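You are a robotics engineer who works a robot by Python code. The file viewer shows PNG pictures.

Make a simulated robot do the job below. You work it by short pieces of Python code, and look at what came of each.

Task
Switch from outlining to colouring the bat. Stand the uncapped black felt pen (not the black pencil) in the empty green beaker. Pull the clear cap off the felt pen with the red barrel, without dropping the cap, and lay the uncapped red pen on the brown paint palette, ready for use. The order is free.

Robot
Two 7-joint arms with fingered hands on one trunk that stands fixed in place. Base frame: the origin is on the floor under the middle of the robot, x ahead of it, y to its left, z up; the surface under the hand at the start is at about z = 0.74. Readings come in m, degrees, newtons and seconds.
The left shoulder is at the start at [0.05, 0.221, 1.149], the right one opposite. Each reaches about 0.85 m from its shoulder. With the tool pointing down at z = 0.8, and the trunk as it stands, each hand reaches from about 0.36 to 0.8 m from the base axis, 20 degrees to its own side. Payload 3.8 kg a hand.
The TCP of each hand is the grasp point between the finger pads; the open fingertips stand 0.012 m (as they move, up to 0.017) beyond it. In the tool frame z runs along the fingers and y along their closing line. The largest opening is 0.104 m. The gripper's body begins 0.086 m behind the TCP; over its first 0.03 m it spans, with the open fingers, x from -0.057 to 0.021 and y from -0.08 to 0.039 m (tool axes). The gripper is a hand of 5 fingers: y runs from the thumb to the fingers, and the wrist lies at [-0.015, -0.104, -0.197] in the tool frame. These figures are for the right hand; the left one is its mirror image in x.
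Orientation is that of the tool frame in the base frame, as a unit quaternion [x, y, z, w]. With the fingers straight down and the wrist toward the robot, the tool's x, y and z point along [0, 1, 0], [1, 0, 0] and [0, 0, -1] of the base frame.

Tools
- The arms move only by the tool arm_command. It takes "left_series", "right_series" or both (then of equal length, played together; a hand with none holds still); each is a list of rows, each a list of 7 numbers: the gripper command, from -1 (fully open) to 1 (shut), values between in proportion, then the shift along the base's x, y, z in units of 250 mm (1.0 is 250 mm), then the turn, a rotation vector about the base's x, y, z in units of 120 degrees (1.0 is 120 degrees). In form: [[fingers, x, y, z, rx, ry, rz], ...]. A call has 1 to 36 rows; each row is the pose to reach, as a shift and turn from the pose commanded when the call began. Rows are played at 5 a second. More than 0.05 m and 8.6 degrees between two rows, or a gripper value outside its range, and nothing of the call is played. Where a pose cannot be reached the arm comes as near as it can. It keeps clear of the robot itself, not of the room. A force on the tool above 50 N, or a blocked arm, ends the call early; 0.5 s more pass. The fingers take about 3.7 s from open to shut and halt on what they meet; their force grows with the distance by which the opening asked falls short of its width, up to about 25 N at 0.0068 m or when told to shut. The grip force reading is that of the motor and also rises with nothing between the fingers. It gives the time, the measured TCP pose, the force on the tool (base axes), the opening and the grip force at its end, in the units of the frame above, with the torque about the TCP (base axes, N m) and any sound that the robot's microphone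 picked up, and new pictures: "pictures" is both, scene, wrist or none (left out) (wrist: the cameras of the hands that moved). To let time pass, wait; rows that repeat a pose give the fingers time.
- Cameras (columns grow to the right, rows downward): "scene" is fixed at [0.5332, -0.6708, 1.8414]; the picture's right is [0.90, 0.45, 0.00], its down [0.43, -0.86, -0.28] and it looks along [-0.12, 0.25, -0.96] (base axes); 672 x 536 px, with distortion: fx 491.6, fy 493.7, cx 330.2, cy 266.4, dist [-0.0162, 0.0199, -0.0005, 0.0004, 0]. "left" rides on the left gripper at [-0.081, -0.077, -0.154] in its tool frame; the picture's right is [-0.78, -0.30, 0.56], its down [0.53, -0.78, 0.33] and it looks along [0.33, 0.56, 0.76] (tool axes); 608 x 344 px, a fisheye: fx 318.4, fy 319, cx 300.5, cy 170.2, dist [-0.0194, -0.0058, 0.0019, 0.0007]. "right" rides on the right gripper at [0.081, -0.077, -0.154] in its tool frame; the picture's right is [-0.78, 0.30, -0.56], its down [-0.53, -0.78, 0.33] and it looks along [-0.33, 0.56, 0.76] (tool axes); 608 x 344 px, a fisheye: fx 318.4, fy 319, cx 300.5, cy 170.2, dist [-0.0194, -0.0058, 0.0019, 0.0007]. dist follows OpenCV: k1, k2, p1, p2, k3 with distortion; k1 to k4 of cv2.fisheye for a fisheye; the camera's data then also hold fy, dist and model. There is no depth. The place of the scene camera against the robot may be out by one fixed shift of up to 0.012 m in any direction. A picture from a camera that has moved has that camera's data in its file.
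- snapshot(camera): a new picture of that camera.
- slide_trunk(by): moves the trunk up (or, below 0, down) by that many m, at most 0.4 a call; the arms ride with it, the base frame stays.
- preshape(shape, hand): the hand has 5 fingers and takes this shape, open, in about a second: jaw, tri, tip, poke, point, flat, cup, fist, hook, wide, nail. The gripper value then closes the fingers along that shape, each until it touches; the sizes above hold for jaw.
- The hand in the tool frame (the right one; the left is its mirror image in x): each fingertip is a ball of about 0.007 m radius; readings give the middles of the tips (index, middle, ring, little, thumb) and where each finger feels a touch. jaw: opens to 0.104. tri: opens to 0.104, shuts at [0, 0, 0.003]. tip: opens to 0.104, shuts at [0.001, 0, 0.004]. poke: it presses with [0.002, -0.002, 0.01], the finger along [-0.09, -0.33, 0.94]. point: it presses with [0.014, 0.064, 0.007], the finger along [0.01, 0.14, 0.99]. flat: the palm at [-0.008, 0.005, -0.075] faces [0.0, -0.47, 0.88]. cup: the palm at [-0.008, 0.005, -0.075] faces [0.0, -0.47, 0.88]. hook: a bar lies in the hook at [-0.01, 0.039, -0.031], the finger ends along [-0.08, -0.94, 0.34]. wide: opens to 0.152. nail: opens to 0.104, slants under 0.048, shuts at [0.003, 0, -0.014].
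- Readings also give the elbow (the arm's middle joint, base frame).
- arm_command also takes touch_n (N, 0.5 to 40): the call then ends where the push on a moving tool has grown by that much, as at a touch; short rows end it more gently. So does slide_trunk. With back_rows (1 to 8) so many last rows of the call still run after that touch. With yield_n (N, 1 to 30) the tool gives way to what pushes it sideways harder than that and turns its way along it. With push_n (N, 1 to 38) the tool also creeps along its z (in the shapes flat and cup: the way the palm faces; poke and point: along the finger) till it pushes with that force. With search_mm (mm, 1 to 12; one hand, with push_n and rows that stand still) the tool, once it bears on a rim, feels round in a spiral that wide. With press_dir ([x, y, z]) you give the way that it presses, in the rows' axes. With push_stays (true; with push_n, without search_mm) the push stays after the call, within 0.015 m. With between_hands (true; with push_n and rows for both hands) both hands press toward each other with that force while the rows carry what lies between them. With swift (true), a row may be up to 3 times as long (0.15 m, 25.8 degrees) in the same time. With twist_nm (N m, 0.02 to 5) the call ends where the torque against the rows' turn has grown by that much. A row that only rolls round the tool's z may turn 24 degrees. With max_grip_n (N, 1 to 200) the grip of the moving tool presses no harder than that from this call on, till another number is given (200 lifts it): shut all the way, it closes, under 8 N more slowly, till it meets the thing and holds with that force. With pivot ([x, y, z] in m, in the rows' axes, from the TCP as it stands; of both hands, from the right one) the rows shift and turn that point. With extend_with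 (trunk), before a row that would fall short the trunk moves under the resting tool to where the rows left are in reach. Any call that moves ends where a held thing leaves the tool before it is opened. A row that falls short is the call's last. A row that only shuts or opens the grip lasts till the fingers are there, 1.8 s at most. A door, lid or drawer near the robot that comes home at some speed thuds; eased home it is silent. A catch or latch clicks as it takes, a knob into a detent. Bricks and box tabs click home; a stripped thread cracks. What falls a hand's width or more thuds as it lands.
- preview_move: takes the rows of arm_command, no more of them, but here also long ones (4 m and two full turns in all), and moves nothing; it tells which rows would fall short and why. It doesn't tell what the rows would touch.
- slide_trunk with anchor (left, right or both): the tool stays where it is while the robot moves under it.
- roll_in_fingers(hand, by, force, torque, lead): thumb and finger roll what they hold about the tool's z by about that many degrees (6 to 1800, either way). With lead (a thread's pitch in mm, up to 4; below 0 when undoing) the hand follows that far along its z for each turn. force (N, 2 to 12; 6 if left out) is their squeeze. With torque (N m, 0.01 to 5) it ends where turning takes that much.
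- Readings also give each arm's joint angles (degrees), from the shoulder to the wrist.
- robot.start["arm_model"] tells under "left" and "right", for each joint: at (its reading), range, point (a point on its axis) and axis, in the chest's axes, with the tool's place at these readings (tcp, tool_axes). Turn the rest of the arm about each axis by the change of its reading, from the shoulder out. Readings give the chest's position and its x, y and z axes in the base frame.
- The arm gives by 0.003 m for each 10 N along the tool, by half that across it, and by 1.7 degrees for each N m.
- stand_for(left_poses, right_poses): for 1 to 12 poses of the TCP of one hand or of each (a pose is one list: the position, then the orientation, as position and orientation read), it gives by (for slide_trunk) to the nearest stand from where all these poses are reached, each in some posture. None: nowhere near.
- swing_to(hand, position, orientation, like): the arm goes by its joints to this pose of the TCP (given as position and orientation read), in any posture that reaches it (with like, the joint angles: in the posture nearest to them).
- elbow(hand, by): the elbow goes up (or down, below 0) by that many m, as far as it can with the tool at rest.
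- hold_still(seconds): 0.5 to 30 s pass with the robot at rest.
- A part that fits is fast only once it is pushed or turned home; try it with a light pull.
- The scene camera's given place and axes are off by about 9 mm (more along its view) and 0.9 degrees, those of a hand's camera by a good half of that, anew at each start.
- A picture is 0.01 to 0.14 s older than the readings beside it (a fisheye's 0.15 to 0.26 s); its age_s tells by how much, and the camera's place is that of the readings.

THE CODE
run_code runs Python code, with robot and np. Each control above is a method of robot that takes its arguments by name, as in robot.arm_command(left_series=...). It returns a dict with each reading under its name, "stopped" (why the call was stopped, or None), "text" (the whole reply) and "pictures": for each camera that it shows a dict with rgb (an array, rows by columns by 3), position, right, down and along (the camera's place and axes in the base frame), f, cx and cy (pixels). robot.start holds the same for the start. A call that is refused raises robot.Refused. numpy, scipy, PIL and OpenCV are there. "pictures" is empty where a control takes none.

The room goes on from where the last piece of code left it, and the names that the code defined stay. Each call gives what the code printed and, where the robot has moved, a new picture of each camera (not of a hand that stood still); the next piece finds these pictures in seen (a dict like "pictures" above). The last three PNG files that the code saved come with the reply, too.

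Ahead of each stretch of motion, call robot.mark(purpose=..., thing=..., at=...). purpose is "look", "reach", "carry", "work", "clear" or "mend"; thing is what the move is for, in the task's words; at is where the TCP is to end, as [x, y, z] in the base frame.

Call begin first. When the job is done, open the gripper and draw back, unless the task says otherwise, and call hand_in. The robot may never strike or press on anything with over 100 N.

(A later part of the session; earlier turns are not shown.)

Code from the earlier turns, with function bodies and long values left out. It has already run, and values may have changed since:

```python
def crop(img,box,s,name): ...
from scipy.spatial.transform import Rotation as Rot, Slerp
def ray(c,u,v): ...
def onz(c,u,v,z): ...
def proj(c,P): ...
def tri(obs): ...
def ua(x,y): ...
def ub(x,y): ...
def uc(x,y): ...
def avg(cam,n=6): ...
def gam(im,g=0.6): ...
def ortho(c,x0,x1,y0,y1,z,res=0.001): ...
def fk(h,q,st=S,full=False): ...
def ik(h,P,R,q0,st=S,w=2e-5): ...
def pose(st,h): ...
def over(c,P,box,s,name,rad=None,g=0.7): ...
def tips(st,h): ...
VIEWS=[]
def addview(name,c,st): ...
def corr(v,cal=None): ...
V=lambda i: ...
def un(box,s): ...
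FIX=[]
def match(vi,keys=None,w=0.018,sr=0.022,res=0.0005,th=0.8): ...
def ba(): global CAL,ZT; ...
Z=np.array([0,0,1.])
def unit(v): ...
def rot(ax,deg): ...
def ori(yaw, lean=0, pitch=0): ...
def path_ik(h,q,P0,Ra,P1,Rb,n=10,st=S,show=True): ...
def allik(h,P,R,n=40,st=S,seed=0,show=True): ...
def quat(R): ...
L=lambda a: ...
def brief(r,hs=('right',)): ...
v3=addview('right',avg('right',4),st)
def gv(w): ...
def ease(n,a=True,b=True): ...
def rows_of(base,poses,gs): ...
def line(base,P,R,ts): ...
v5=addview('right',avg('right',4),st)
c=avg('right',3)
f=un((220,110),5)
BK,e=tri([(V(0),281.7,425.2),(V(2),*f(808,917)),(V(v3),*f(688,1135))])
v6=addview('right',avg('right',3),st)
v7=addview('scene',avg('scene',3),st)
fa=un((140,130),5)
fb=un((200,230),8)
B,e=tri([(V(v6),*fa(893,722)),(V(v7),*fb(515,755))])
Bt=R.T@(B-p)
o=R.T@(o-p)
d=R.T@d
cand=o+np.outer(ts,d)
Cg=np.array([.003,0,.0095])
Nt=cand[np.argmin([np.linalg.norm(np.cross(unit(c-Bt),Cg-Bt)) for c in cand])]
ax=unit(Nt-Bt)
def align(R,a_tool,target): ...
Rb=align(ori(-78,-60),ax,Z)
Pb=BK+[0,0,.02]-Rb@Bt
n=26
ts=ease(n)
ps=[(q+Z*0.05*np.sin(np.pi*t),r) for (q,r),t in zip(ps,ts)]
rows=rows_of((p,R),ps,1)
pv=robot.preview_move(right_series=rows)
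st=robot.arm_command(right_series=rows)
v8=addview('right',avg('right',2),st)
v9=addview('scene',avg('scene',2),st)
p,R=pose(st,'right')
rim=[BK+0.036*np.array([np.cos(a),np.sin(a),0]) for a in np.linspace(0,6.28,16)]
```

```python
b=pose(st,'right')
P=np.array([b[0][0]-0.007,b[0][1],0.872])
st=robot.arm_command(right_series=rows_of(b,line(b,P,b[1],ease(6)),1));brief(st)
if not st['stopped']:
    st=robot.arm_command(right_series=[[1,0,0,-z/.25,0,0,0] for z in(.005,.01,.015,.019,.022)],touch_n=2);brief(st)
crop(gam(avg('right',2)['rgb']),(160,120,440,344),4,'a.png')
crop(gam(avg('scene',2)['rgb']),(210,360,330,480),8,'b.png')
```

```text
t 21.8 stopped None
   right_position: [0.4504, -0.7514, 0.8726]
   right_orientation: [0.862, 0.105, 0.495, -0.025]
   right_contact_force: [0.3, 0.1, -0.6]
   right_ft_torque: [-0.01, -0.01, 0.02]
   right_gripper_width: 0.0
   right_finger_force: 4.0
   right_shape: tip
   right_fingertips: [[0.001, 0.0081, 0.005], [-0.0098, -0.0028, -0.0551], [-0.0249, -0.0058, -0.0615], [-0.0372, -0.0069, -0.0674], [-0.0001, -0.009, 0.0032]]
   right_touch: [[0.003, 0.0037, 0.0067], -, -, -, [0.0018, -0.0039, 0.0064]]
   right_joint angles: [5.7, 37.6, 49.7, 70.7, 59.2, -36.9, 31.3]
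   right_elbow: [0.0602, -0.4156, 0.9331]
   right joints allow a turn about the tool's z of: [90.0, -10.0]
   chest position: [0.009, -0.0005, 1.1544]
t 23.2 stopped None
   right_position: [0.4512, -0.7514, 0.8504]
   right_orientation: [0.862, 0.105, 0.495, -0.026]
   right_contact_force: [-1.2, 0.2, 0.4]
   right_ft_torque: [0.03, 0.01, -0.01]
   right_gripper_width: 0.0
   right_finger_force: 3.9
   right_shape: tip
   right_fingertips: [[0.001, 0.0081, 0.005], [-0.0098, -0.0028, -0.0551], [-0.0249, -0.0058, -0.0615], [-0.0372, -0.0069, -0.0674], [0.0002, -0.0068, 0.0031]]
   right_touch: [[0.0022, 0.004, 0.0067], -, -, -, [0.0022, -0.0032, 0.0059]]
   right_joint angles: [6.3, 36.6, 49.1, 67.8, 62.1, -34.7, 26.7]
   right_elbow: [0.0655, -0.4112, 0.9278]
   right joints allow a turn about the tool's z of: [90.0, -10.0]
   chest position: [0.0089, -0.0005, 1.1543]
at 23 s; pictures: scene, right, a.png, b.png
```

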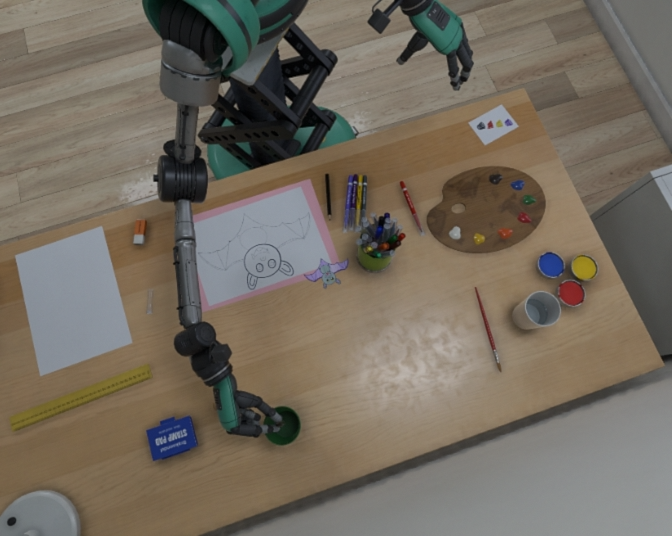

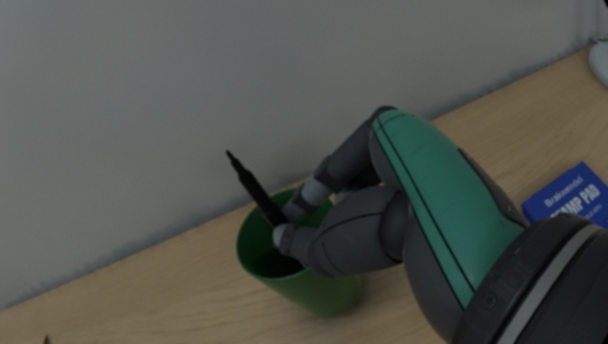

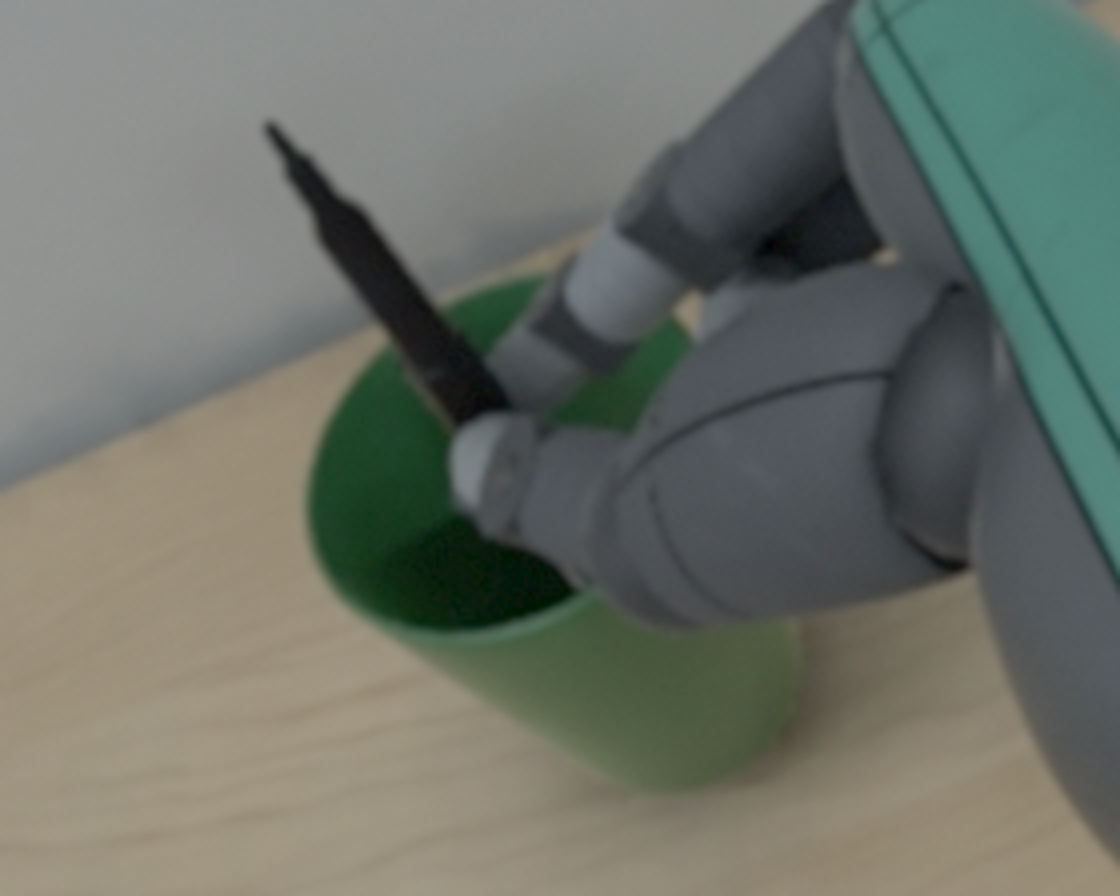

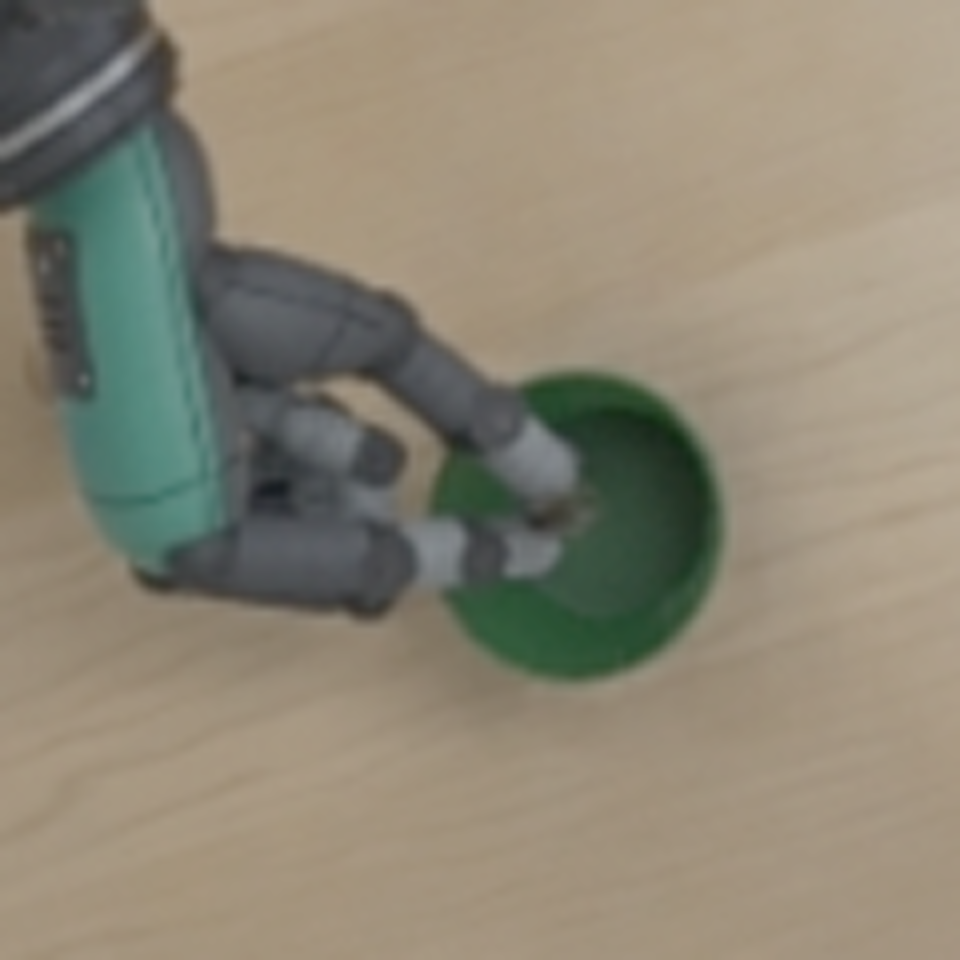

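```python
st=robot.arm_command(right_series=[[1,0,0,-z/.25,0,0,0] for z in(.004,.008)],touch_n=2);print(st['stopped'],st['right_position'])
b=pose(st,'right')
P=b[0]-b[1][:,2]*0.06+[0,0,.035]
robot.mark(purpose='clear',thing='black felt pen in the green beaker',at=L(P))
ps=[b]*4+line(b,P,b[1],ease(7))
st=robot.arm_command(right_series=rows_of(b,ps,gv(.03)));brief(st)
crop(gam(avg('right',2)['rgb']),(160,120,440,344),4,'a.png')
crop(gam(avg('scene',2)['rgb']),(210,360,330,480),8,'b.png')
```

```text
None [0.4528, -0.7505, 0.8445]
t 27.7 stopped None
   right_position: [0.4021, -0.7604, 0.9093]
   right_orientation: [0.862, 0.105, 0.494, -0.025]
   right_contact_force: [0.2, 1.6, 0.3]
   right_ft_torque: [-0.01, 0.01, 0.01]
   right_gripper_width: 0.0299
   right_finger_force: 0.1
   right_shape: tip
   right_fingertips: [[-0.0005, 0.0217, 0.0036], [-0.0093, -0.0031, -0.0481], [-0.0244, -0.0069, -0.055], [-0.0357, -0.0077, -0.0619], [-0.0002, -0.0229, 0.0025]]
   right_joint angles: [-1.9, 37.5, 58.4, 78.1, 62.0, -43.2, 32.3]
   right_elbow: [0.0297, -0.4185, 0.9333]
   right joints allow a turn about the tool's z of: [100.0, -70.0]
   chest position: [0.009, -0.0005, 1.1543]
at 28 s; pictures: scene, right, a.png, b.png
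```

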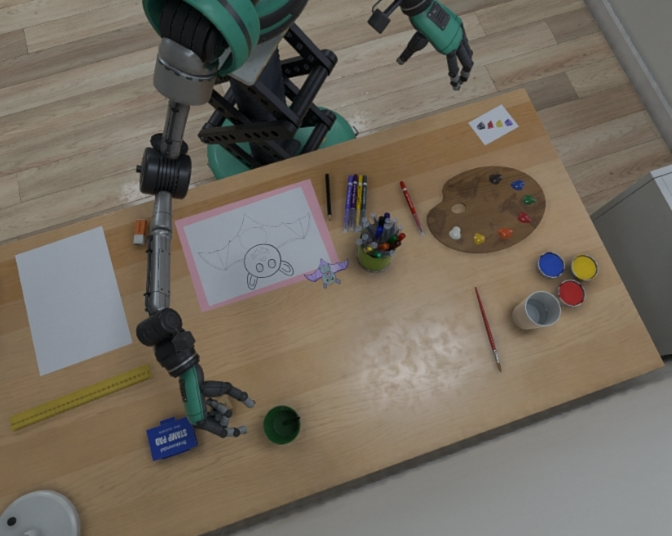

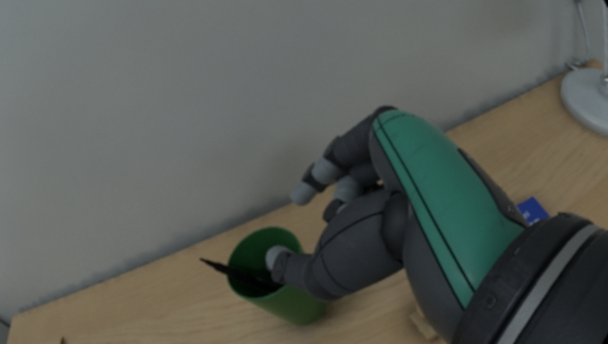

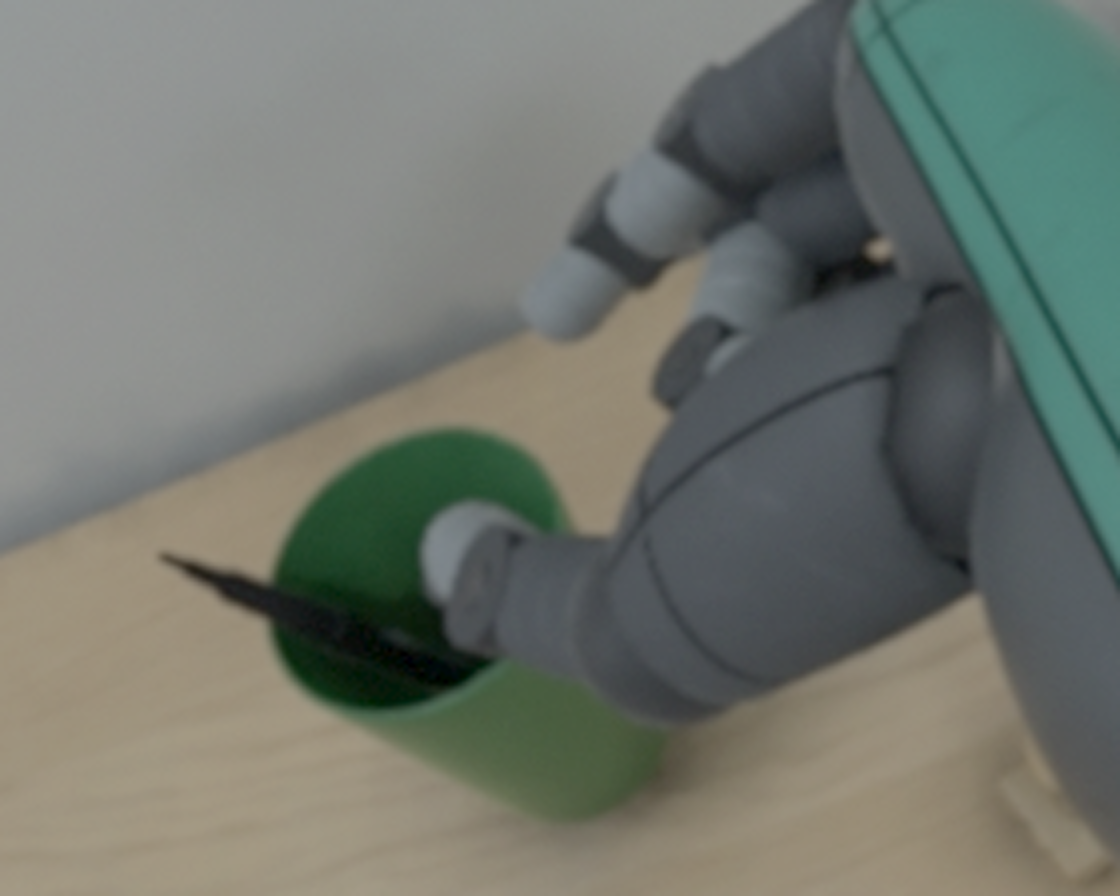

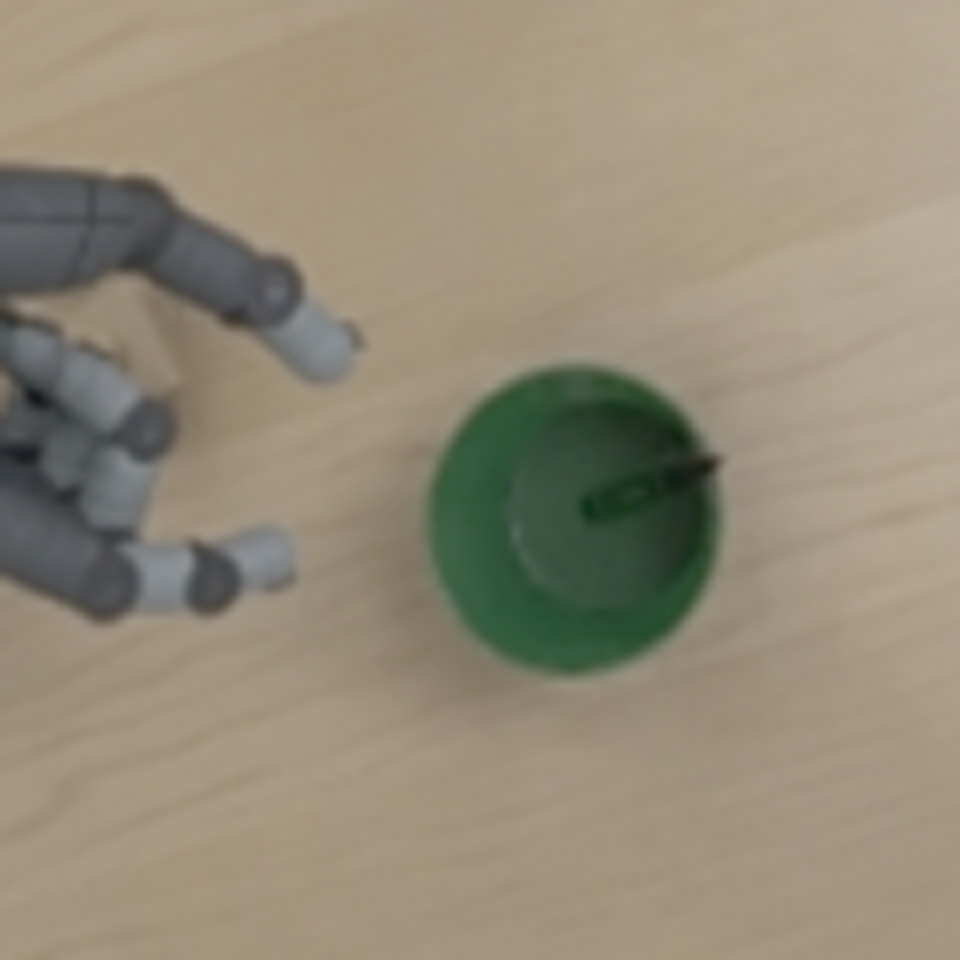

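```python
ZT=0.740
POT=np.array([onz(V(0),*ua(*p),0.895) for p in((817,196),(864,193),(787,210),(790,226),(768,285),(787,270),(890,215),(908,237),(917,266),(880,325),(835,333),(838,243))])
print(POT)
f=un((440,105),9)
rb,rj,rc=[onz(V(1),*f(*p),ZT+.005) for p in((205,1000),(331,450),(388,146))]
ur=unit(rc-rb);yawr=np.degrees(np.arctan2(-ur[1],-ur[0]))-90
print(rb,rj,rc,yawr,np.linalg.norm(rj-rb),np.linalg.norm(rc-rb))
def spheres(h,q,s=None):
    P,R,ps=fk(h,q,s or st,True);m=np.array([1 if h=='right' else -1,1,1]);out=[]
    for t in np.linspace(0,1,5): out.append((P+R@(m*np.array([-.015,-.05-.054*t,-.125-.072*t])),.042,'wrist'))
    out.append((ps[5],.06,'j6'))
    for t in np.linspace(0,1,8): out.append((ps[3]+(ps[5]-ps[3])*t,.04,'fore'))
    out.append((ps[3],.065,'elbow'))
    out.append((P+R@(m*np.array([.081,-.077,-.154])),.028,'cam'))
    out.append((P+R@(m*np.array([-.017,-.02,-.095])),.042,'palm'))
    out.append((P+R@(m*np.array([-.017,.01,-.065])),.042,'palm'))
    out.append((P+R@(m*np.array([0,-.045,-.045])),.018,'thumb'))
    return out
def clear(h,q): return min((round(float(np.linalg.norm(POT-c,axis=1).min()-r-.006),3),n) for c,r,n in spheres(h,q))
b=pose(st,'right');qr=np.array(st['right_joint angles'])
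for s_,dy,lean in((.05,0,0),(.05,-8,0),(.05,0,8),(.05,-6,6),(.06,0,30)):
    Gr=rb+ur*s_;Rr=ori(yawr+dy,lean)
    q=path_ik('right',qr,b[0],b[1],Gr+[0,0,.2],Rr,st=st,show=False)
    q=path_ik('right',q,Gr+[0,0,.2],Rr,Gr-[0,0,.008],Rr,st=st);print(s_,dy,lean,clear('right',q))
```

```text
[[ 0.4459 -0.2989  0.895 ]
 [ 0.4699 -0.2848  0.895 ]
 [ 0.4339 -0.3147  0.895 ]
 [ 0.4397 -0.3229  0.895 ]
 [ 0.4439 -0.3614  0.895 ]
 [ 0.4498 -0.3482  0.895 ]
 [ 0.4894 -0.2904  0.895 ]
 [ 0.5045 -0.2981  0.895 ]
 [ 0.5165 -0.312   0.895 ]
 [ 0.5122 -0.3542  0.895 ]
 [ 0.491  -0.3702  0.895 ]
 [ 0.4694 -0.3199  0.895 ]]
[ 0.4538 -0.1296  0.745 ] [ 0.5194 -0.1948  0.745 ] [ 0.5587 -0.235   0.745 ] 44.84625237940975 0.09250615347067227 0.1487290417662089
right [ 22.  40. -29. 103.  52. -59. -17.] err 0.0 elbow [ 0.1313 -0.397   0.9289] wrist [ 0.4256 -0.2494  0.9343]
0.05 0 0 (0.0, 'j6')
right [ 21.  40. -30. 105.  45. -58.  -5.] err 0.0 elbow [ 0.1265 -0.3993  0.929 ] wrist [ 0.4145 -0.2397  0.9343]
0.05 -8 0 (0.012, 'j6')
right [ 21.  41. -31. 107.  41. -57. -13.] err 0.0 elbow [ 0.1249 -0.401   0.9298] wrist [ 0.4062 -0.2298  0.9344]
0.05 0 8 (0.023, 'j6')
right [ 21.  41. -32. 107.  38. -58.  -5.] err 0.0 elbow [ 0.1249 -0.4005  0.9294] wrist [ 0.4042 -0.2262  0.9347]
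0.05 -6 6 (0.027, 'j6')
right [ 16.  39. -36. 113.   9. -55.  -5.] err 0.0 elbow [ 0.1061 -0.3927  0.9177] wrist [ 0.3617 -0.1851  0.9154]
0.06 0 30 (0.077, 'j6')
at 28 s; pictures: none, as the robot has not moved
```

```python
Gr=rb+ur*.05;Rr=ori(yawr-3,10)
q=path_ik('right',qr,b[0],b[1],Gr+[0,0,.15],Rr,st=st)
bl=pose(st,'left');ql=np.array(st['left_joint angles'])
for H,yw,pr,pl in(([.46,-.06,.93],90,30,50),([.46,-.06,.93],80,30,60),([.44,-.04,.92],100,30,50),([.50,-.05,.90],90,20,60)):
    H=np.array(H);print(H,yw,pr,pl)
    RH=ori(yw,0,pr);q2=path_ik('right',q,Gr+[0,0,.15],Rr,H,RH,st=st);print(clear('right',q2))
    HL=H-RH[:,0]*.075;RL=ori(yw-180,0,pl)
    q3=path_ik('left',ql,*bl,HL-RL[:,2]*.1,RL,st=st);q3=path_ik('left',q3,HL-RL[:,2]*.1,RL,HL,RL,st=st)
    q4=path_ik('left',q3,HL,RL,HL-RH[:,0]*.04,RL,st=st)
    path_ik('left',q4,HL,RL,np.array([.49,0.0,.75]),ori(-60,0,0),st=st)
    path_ik('right',q2,H,RH,np.array([.637,-.093,.745]),Rr,st=st)
```

```text
right [ 31.  40. -22. 122.  45. -82.  -4.] err 0.0 elbow [ 0.164  -0.4015  0.9481] wrist [ 0.3983 -0.2203  1.0919]
[ 0.46 -0.06  0.93] 90 30 50
right [ 33.  27. -16. 101.  95. -82. -57.] err 0.0 elbow [ 0.1869 -0.3473  0.9229] wrist [ 0.475  -0.2491  1.0486]
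(0.084, 'fore')
left [ 55.  33. -41.  80. 132. -64. -75.] err 0.0 elbow [0.251  0.3638 0.992 ] wrist [0.55   0.2348 1.0411]
left [ 53.  23. -46.  73. 128. -59. -82.] err 0.0 elbow [0.2597 0.3135 0.9676] wrist [0.55   0.1582 0.9768]
left [ 59.  16. -46.  58. 129. -65. -86.] err 0.0 elbow [0.2851 0.2822 0.9867] wrist [0.59   0.1582 0.9768]
left [ 60.  34. -76.  94.  60. -47.  -3.] err 0.0 elbow [0.2573 0.3598 0.9967] wrist [0.4508 0.0979 0.9473]
right [ 45.  14. -34.  69.  32. -58. -21.] err 0.0 elbow [ 0.2421 -0.2744  0.935 ] wrist [ 0.5462 -0.1482  0.9419]
[ 0.46 -0.06  0.93] 80 30 60
right [ 27.  30. -15. 110.  89. -74. -49.] err 0.0 elbow [ 0.1615 -0.3592  0.9159] wrist [ 0.442  -0.2488  1.0486]
(0.094, 'j6')
left [ 59.  20. -37.  55. 136. -84. -87.] err 0.0 elbow [0.2813 0.3022 0.99  ] wrist [0.6024 0.2293 0.9882]
left [ 56.  11. -41.  52. 133. -77. -93.] err 0.0 elbow [0.2795 0.2561 0.9716] wrist [0.5874 0.144  0.9382]
left [  70.   -1.  -41.   19.  134.  -88. -103.] err 0.0 elbow [0.3168 0.1956 1.033 ] wrist [0.6268 0.1371 0.9382]
left [ 56.  33. -71.  94.  59. -50.  -5.] err 0.0 elbow [0.2492 0.3559 0.983 ] wrist [0.4508 0.0979 0.9473]
right [ 45.  14. -34.  69.  33. -58. -21.] err 0.0 elbow [ 0.2422 -0.2747  0.9352] wrist [ 0.5462 -0.1482  0.9419]
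[ 0.44 -0.04  0.92] 100 30 50
right [ 36.  24. -20.  98.  97. -88. -62.] err 0.0 elbow [ 0.1992 -0.3331  0.9234] wrist [ 0.4876 -0.2236  1.0386]
(0.079, 'fore')
left [ 44.  48. -39.  99. 135. -48. -74.] err 0.0 elbow [0.191  0.4236 0.9919] wrist [0.4775 0.266  1.0311]
left [ 44.  35. -46.  90. 129. -44. -80.] err 0.0 elbow [0.2146 0.3698 0.9585] wrist [0.4908 0.1905 0.9668]
left [ 49.  30. -46.  79. 130. -49. -82.] err 0.0 elbow [0.2376 0.3488 0.9647] wrist [0.5302 0.1975 0.9668]
left [ 63.  34. -79.  94.  61. -45.  -1.] err 0.0 elbow [0.262  0.3615 1.0051] wrist [0.4508 0.0979 0.9473]
right [ 45.  14. -34.  69.  32. -58. -21.] err 0.0 elbow [ 0.2422 -0.2745  0.9351] wrist [ 0.5462 -0.1482  0.9419]
[ 0.5  -0.05  0.9 ] 90 20 60
right [ 43.  24. -24.  91.  86. -84. -57.] err 0.0 elbow [ 0.2254 -0.3286  0.9409] wrist [ 0.515  -0.2156  1.0496]
(0.08, 'fore')
left [ 55.  23. -36.  56. 137. -77. -91.] err 0.0 elbow [0.2664 0.3175 0.978 ] wrist [0.59   0.2596 0.9582]
left [ 55.  11. -39.  46. 134. -73. -99.] err 0.0 elbow [0.2779 0.2581 0.9699] wrist [0.59   0.173  0.9082]
left [  71.   -1.  -39.   11.  135.  -84. -109.] err 0.0068 elbow [0.3188 0.1984 1.037 ] wrist [0.6222 0.1736 0.9114]
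left [ 74. -13. -64.   2.  92. -59. -62.] err 0.1305 elbow [0.3083 0.1288 1.0481] wrist [0.6014 0.0705 0.9098]
right [ 46.  14. -35.  69.  33. -57. -20.] err 0.0 elbow [ 0.2431 -0.2769  0.9366] wrist [ 0.5462 -0.1482  0.9419]
at 28 s; pictures: none, as the robot has not moved
```

```python
def bez(base,c1,c2,P,R,ts,rt=None):
    sl=Slerp([0,1],Rot.from_matrix([base[1],R]));c1,c2=np.array(c1),np.array(c2)
    u=np.linspace(0,1,300)[:,None];B=(1-u)**3*base[0]+3*u*(1-u)**2*c1+3*u*u*(1-u)*c2+u**3*P
    s=np.r_[0,np.cumsum(np.linalg.norm(np.diff(B,axis=0),axis=1))];s/=s[-1]
    rt=ts if rt is None else rt
    return [(np.array([np.interp(t,s,B[:,i]) for i in range(3)]),sl(min(r,1)).as_matrix()) for t,r in zip(ts,rt)]
H=np.array([.44,-.05,.91]);RH=ori(95,0,35);RL=ori(-85,0,45);HL=H-RH[:,0]*.075
n=26;ts=ease(n)
Pp=Gr+[0,0,.085]
psR=bez(b,[.36,-.58,1.03],[.43,-.17,1.10],Pp,Rr,ts,np.minimum(ts*1.08,1))
psL=line(bl,HL-RL[:,2]*.12,RL,np.r_[ease(18),np.ones(n-18)])
q=qr.copy();q_=ql.copy();worst=[]
for (P,R),(P2,R2) in zip(psR,psL):
    q,e=ik('right',P,R,q,st);q_,e2=ik('left',P2,R2,q_,st)
    dd=min(np.linalg.norm(c-c2)-r-r2 for c,r,_ in spheres('right',q) for c2,r2,_ in spheres('left',q_)+[(P2,.03,'')])
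    worst.append((clear('right',q)[0],np.linalg.norm(POT-P,axis=1).min(),dd,e,e2))
worst=np.array(worst);print(worst.min(0),worst.max(0))
gs=np.minimum(np.linspace(-1,1.4,n),gv(.024));gl=np.minimum(np.linspace(-1,1.4,n),gv(.04))
rR,rL=rows_of(b,psR,gs),rows_of(bl,psL,gl)
pv=robot.preview_move(right_series=rR,left_series=rL);print(pv['text'])
```

```text
[0.063 0.095 0.144 0.    0.   ] [0.342  0.3919 0.4979 0.     0.    ]
every row is in reach
left fingertips at the last pose, as now bent (base frame): [[0.505, -0.002, 1.035], [0.522, -0.002, 1.035], [0.539, 0.002, 1.038], [0.553, 0.019, 1.05], [0.504, 0.082, 0.953]]
right fingertips at the last pose, as now bent (base frame): [[0.505, -0.15, 0.825], [0.485, -0.168, 0.878], [0.492, -0.18, 0.888], [0.498, -0.188, 0.897], [0.471, -0.18, 0.827]]
at 28 s; pictures: scene
```

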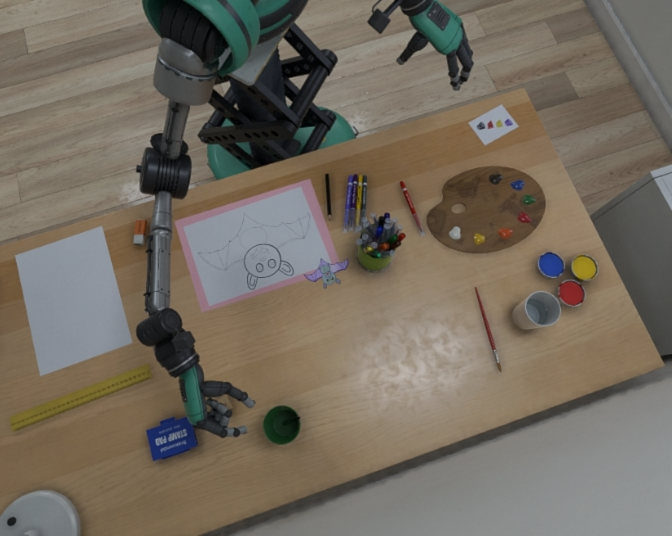

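```python
robot.mark(purpose='reach',thing='felt pen with the red barrel',at=L(Gr))
st=robot.preshape(shape='nail',hand='right');print(st['stopped'])
st=robot.preshape(shape='tri',hand='left');print(st['stopped'])
st=robot.arm_command(right_series=rR,left_series=rL);brief(st,('left','right'))
v10=addview('right',avg('right',4),st);v11=addview('scene',avg('scene',3),st);v12=addview('left',avg('left',3),st)
over(V(v10),np.r_[[rb,rj,rc,Gr],tips(st,'right')[[0,4]]],(120,100,400,320),4.5,'a.png')
crop(gam(V(v11)['rgb']),(240,70,480,290),5,'b.png')
```

```text
None
None
t 35.9 stopped None
   left_position: [0.5069, 0.0403, 0.996]
   left_orientation: [0.922, 0.042, 0.016, 0.384]
   left_contact_force: [-0.2, -0.7, 0.8]
   left_ft_torque: [0.02, -0.04, 0.01]
   left_gripper_width: 0.0394
   left_finger_force: 0.1
   left_shape: tri
   left_fingertips: [[-0.0077, 0.0264, 0.0043], [0.0081, 0.0272, 0.0048], [0.0244, -0.0073, -0.0554], [0.0352, -0.0082, -0.0621], [-0.0007, -0.0283, 0.0028]]
   left_joint angles: [57.9, 48.7, -51.4, 95.1, 138.7, -51.3, -73.3]
   left_elbow: [0.222, 0.4262, 1.027]
   right_position: [0.4853, -0.165, 0.8292]
   right_orientation: [0.409, 0.909, -0.037, 0.076]
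   right_contact_force: [-0.1, 0.4, -0.9]
   right_ft_torque: [-0.01, 0.04, 0.0]
   right_gripper_width: 0.0246
   right_finger_force: 0.1
   right_shape: nail
   right_fingertips: [[0.0018, 0.0195, -0.014], [-0.0096, -0.0038, -0.0468], [-0.0257, -0.0069, -0.0564], [-0.0375, -0.0075, -0.0609], [0.0021, -0.0193, -0.0146]]
   right_joint angles: [-53.8, 130.1, 35.0, 119.2, 46.4, -26.9, 51.2]
   right_elbow: [0.2384, -0.4353, 1.2207]
   left joints allow a turn about the tool's z of: [130.0, -40.0]
   right joints allow a turn about the tool's z of: [70.0, -10.0]
   chest position: [0.011, -0.0001, 1.1544]
at 36 s; pictures: scene, right, left, a.png, b.png
```

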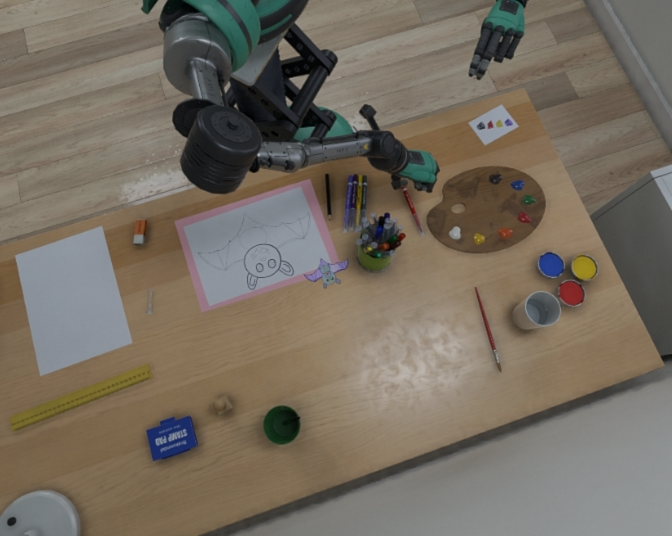

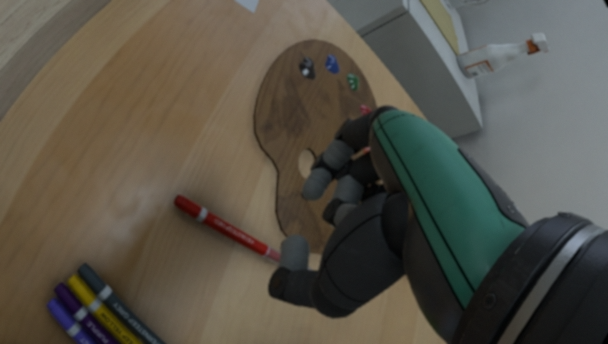

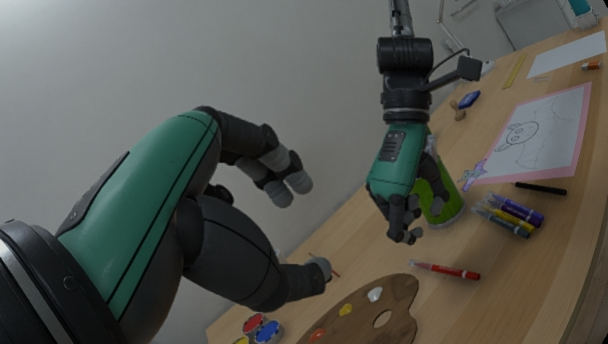

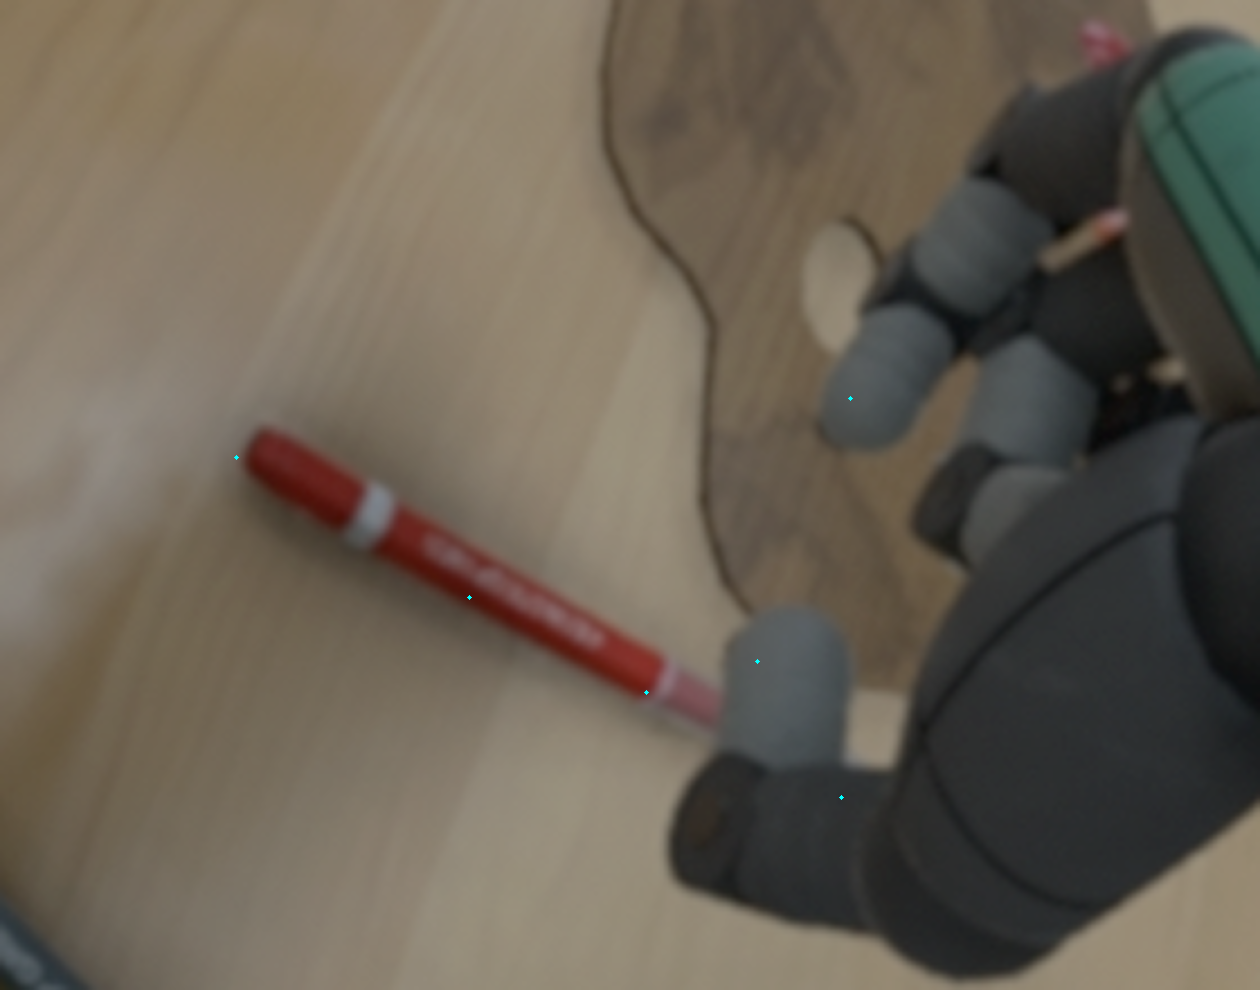

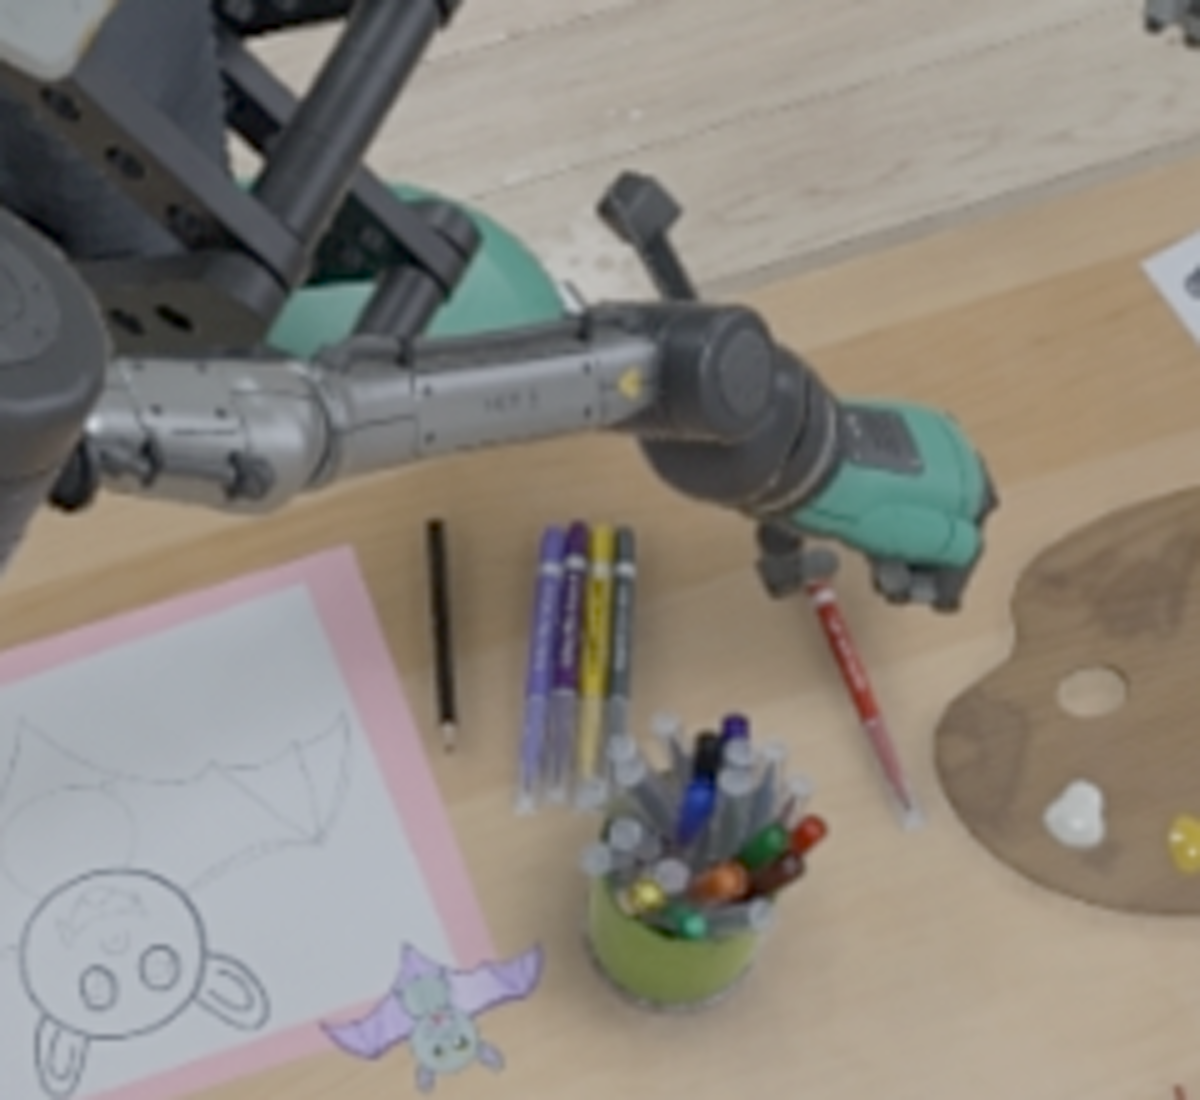

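```python
f=un((120,100),4.5);T=tips(st,'right')
FIX+= [(v10,T[0],f(872,403),1.2),(v10,T[4],f(789,664),1.2)]
f5=un((140,130),5);T=tips(VIEWS[v5]['st'],'right')
FIX+= [(v5,T[0],f5(800,347),1.2),(v5,T[4],f5(697,614),1.2)]
match(v10,['ring','blk','blu','grn'],sr=.008,th=.7);match(v12,['ring','white','hole','yel'],sr=.012,th=.7)
ZPRI=(0.740,0.0004);ba();ZT=0.740
rb2,rj2=[onz(V(v10),*f(*p),ZT+.005) for p in((257,447),(662,677))]
print(rb2,rj2,np.linalg.norm(rb2-rj2),unit(rj2-rb2))
f1=un((440,105),9)
print([onz(V(1),*f1(*p),ZT+.005) for p in((205,1000),(331,450),(388,146))])
rb,rj=rb2,rj2;ur=unit(rj-rb);Gr=rb+ur*.05
b=pose(st,'right');PN=np.array([.002,0,-.014])
Pg=Gr+[0,0,.003]-Rr@PN
q=path_ik('right',st['right_joint angles'],*b,Pg,Rr,st=st);print(clear('right',q))
ps=line(b,Pg,Rr,ease(4))+line((Pg,Rr),Pg+[0,0,.06],Rr,ease(3))+line((Pg+[0,0,.06],Rr),H,RH,ease(14))
print(robot.preview_move(right_series=rows_of(b,ps,gv(.024)))['text'])
path_ik('right',q,Pg,Rr,H,RH,st=st)
crop(gam(V(v12)['rgb']),(340,20,560,300),4,'a.png')
```

```text
11 ring 0.88 [ 0.0035 -0.0015  0.    ]
11 blk 0.38 [-0.002   0.0025  0.    ]
11 blu 0.82 [0.001 0.002 0.   ]
11 grn 0.59 [-0.001  0.001  0.   ]
13 ring 0.66 [ 0.0005 -0.005   0.    ]
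13 white 0.97 [-0.004  -0.0015  0.    ]
13 hole 0.82 [-0.003  -0.0005  0.    ]
13 yel 0.83 [-0.003 -0.003  0.   ]
{'scene': array([-0.0038, -0.0029,  0.0024, -0.009 , -0.0082,  0.0006]), 'left': array([ 0.0015, -0.0008,  0.0024,  0.0046, -0.0007, -0.003 ]), 'right': array([-0.0034, -0.0033, -0.004 ,  0.0017, -0.0027,  0.0014])} ZT 0.7404038083317167 0.00045418489297577026 rms 0.7380908057150963 3.4933936241581875
[ 0.4559 -0.1277  0.745 ] [ 0.5222 -0.1926  0.745 ] 0.09274165907840122 [ 0.7148 -0.6994  0.    ]
[array([ 0.4527, -0.1282,  0.745 ]), array([ 0.5181, -0.1933,  0.745 ]), array([ 0.5571, -0.2334,  0.745 ])]
right [-66. 142.  29. 108.  12. -21.  88.] err 0.0 elbow [ 0.2882 -0.3882  1.1907] wrist [ 0.4038 -0.2211  0.9315]
(0.03, 'j6')
every row is in reach
right fingertips at the last pose, as now bent (base frame): [[0.44, -0.042, 0.933], [0.454, -0.079, 0.946], [0.47, -0.085, 0.952], [0.483, -0.088, 0.956], [0.443, -0.075, 0.911]]
right [-66. 132.  46. 100.  12.  46.  61.] err 0.0 elbow [ 0.2583 -0.4248  1.1875] wrist [ 0.4723 -0.2466  1.0117]
at 36 s; pictures: scene, a.png
```

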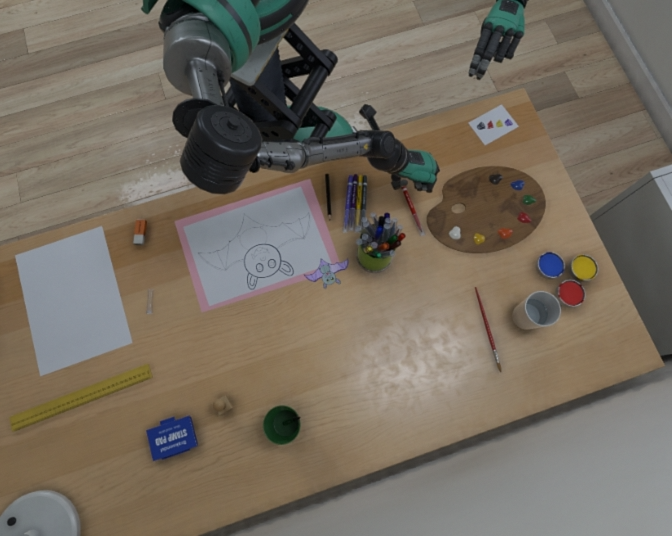

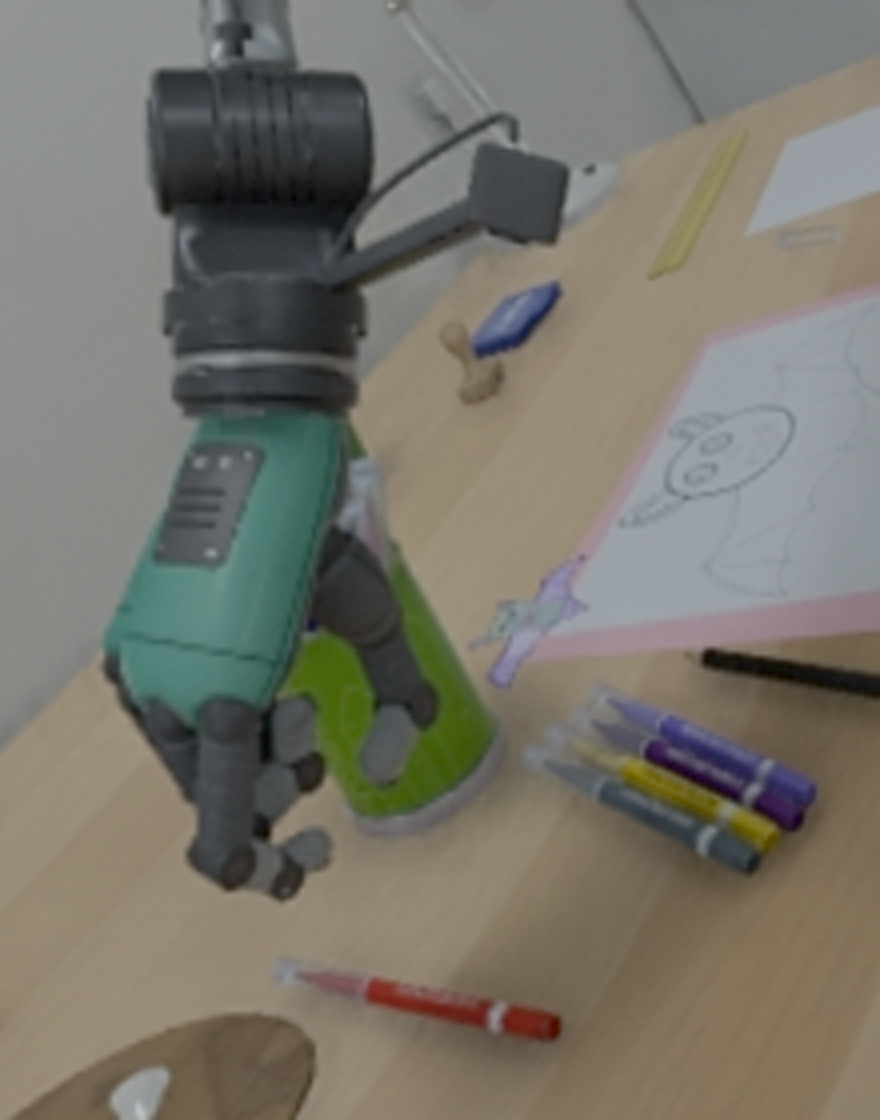

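```python
st=robot.arm_command(right_series=rows_of(b,line(b,Pg+[0,0,.013],Rr,ease(7)),gv(.024)));print(st['stopped'],st['right_position'],Pg)
b=pose(st,'right')
v=addview('right',avg('right',2),st)
over(V(v),np.r_[[rb,rj,Gr],tips(st,'right')[[0,4]]],(160,100,400,320),4.5,'a.png')
im=V(v)['rgb'].astype(int);m=(im[...,0]>60)&(im[...,0]>3*im[...,1])&(im[...,0]>3*im[...,2]);m[:120]=False
vv,uu=np.nonzero(m);W=np.array([onz(V(v),u_,v_,.745) for u_,v_ in zip(uu[::5],vv[::5])]);nr=np.cross(Z,ur)
off=np.median((W-Gr)@nr);print('lateral offset',off,len(W))
assert abs(off)<.004 and not st['stopped']
P=Pg+nr*off-[0,0,.004]
st=robot.arm_command(right_series=rows_of(b,line(b,P,Rr,[.25,.45,.6,.7,.8,.9,1]),gv(.024)),touch_n=2.5);brief(st)
v=addview('right',avg('right',2),st)
over(V(v),np.r_[[rb,rj,Gr],tips(st,'right')[[0,4]]],(160,100,400,320),4.5,'b.png')
crop(gam(avg('left',2)['rgb']),(370,90,560,310),5,'c.png')
```

```text
None [0.4986, -0.165, 0.7468] [ 0.4946 -0.1659  0.7346]
lateral offset 0.00086695172645121 53
t 39.7 stopped stopped in row 7 (right hand): the force on the tool changed by as much as was asked; the commanded pose now lies on the row's line, as far along as the tool got
   right_position: [0.4954, -0.166, 0.7345]
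   right_orientation: [0.405, 0.91, -0.036, 0.081]
   right_contact_force: [-0.7, -0.3, 1.7]
   right_ft_torque: [-0.02, 0.0, 0.0]
   right_gripper_width: 0.0251
   right_finger_force: 0.0
   right_shape: nail
   right_fingertips: [[0.0031, 0.0191, -0.014], [-0.0096, -0.0038, -0.0468], [-0.0257, -0.0069, -0.0564], [-0.0375, -0.0075, -0.0609], [0.0021, -0.0193, -0.0146]]
   right_touch: [[0.0053, 0.015, -0.0075], -, -, -, -]
   right_joint angles: [-66.5, 142.3, 29.5, 107.3, 11.7, -21.4, 87.3]
   right_elbow: [0.2862, -0.3885, 1.1912]
   right joints allow a turn about the tool's z of: [20.0, -20.0]
   chest position: [0.01, 0.0007, 1.1561]
   stopped in row 7 (right hand): the force on the tool changed by as much as was asked; the commanded pose now lies on the row's line, as far along as the tool got
at 40 s; pictures: scene, right, a.png, b.png, c.png
```

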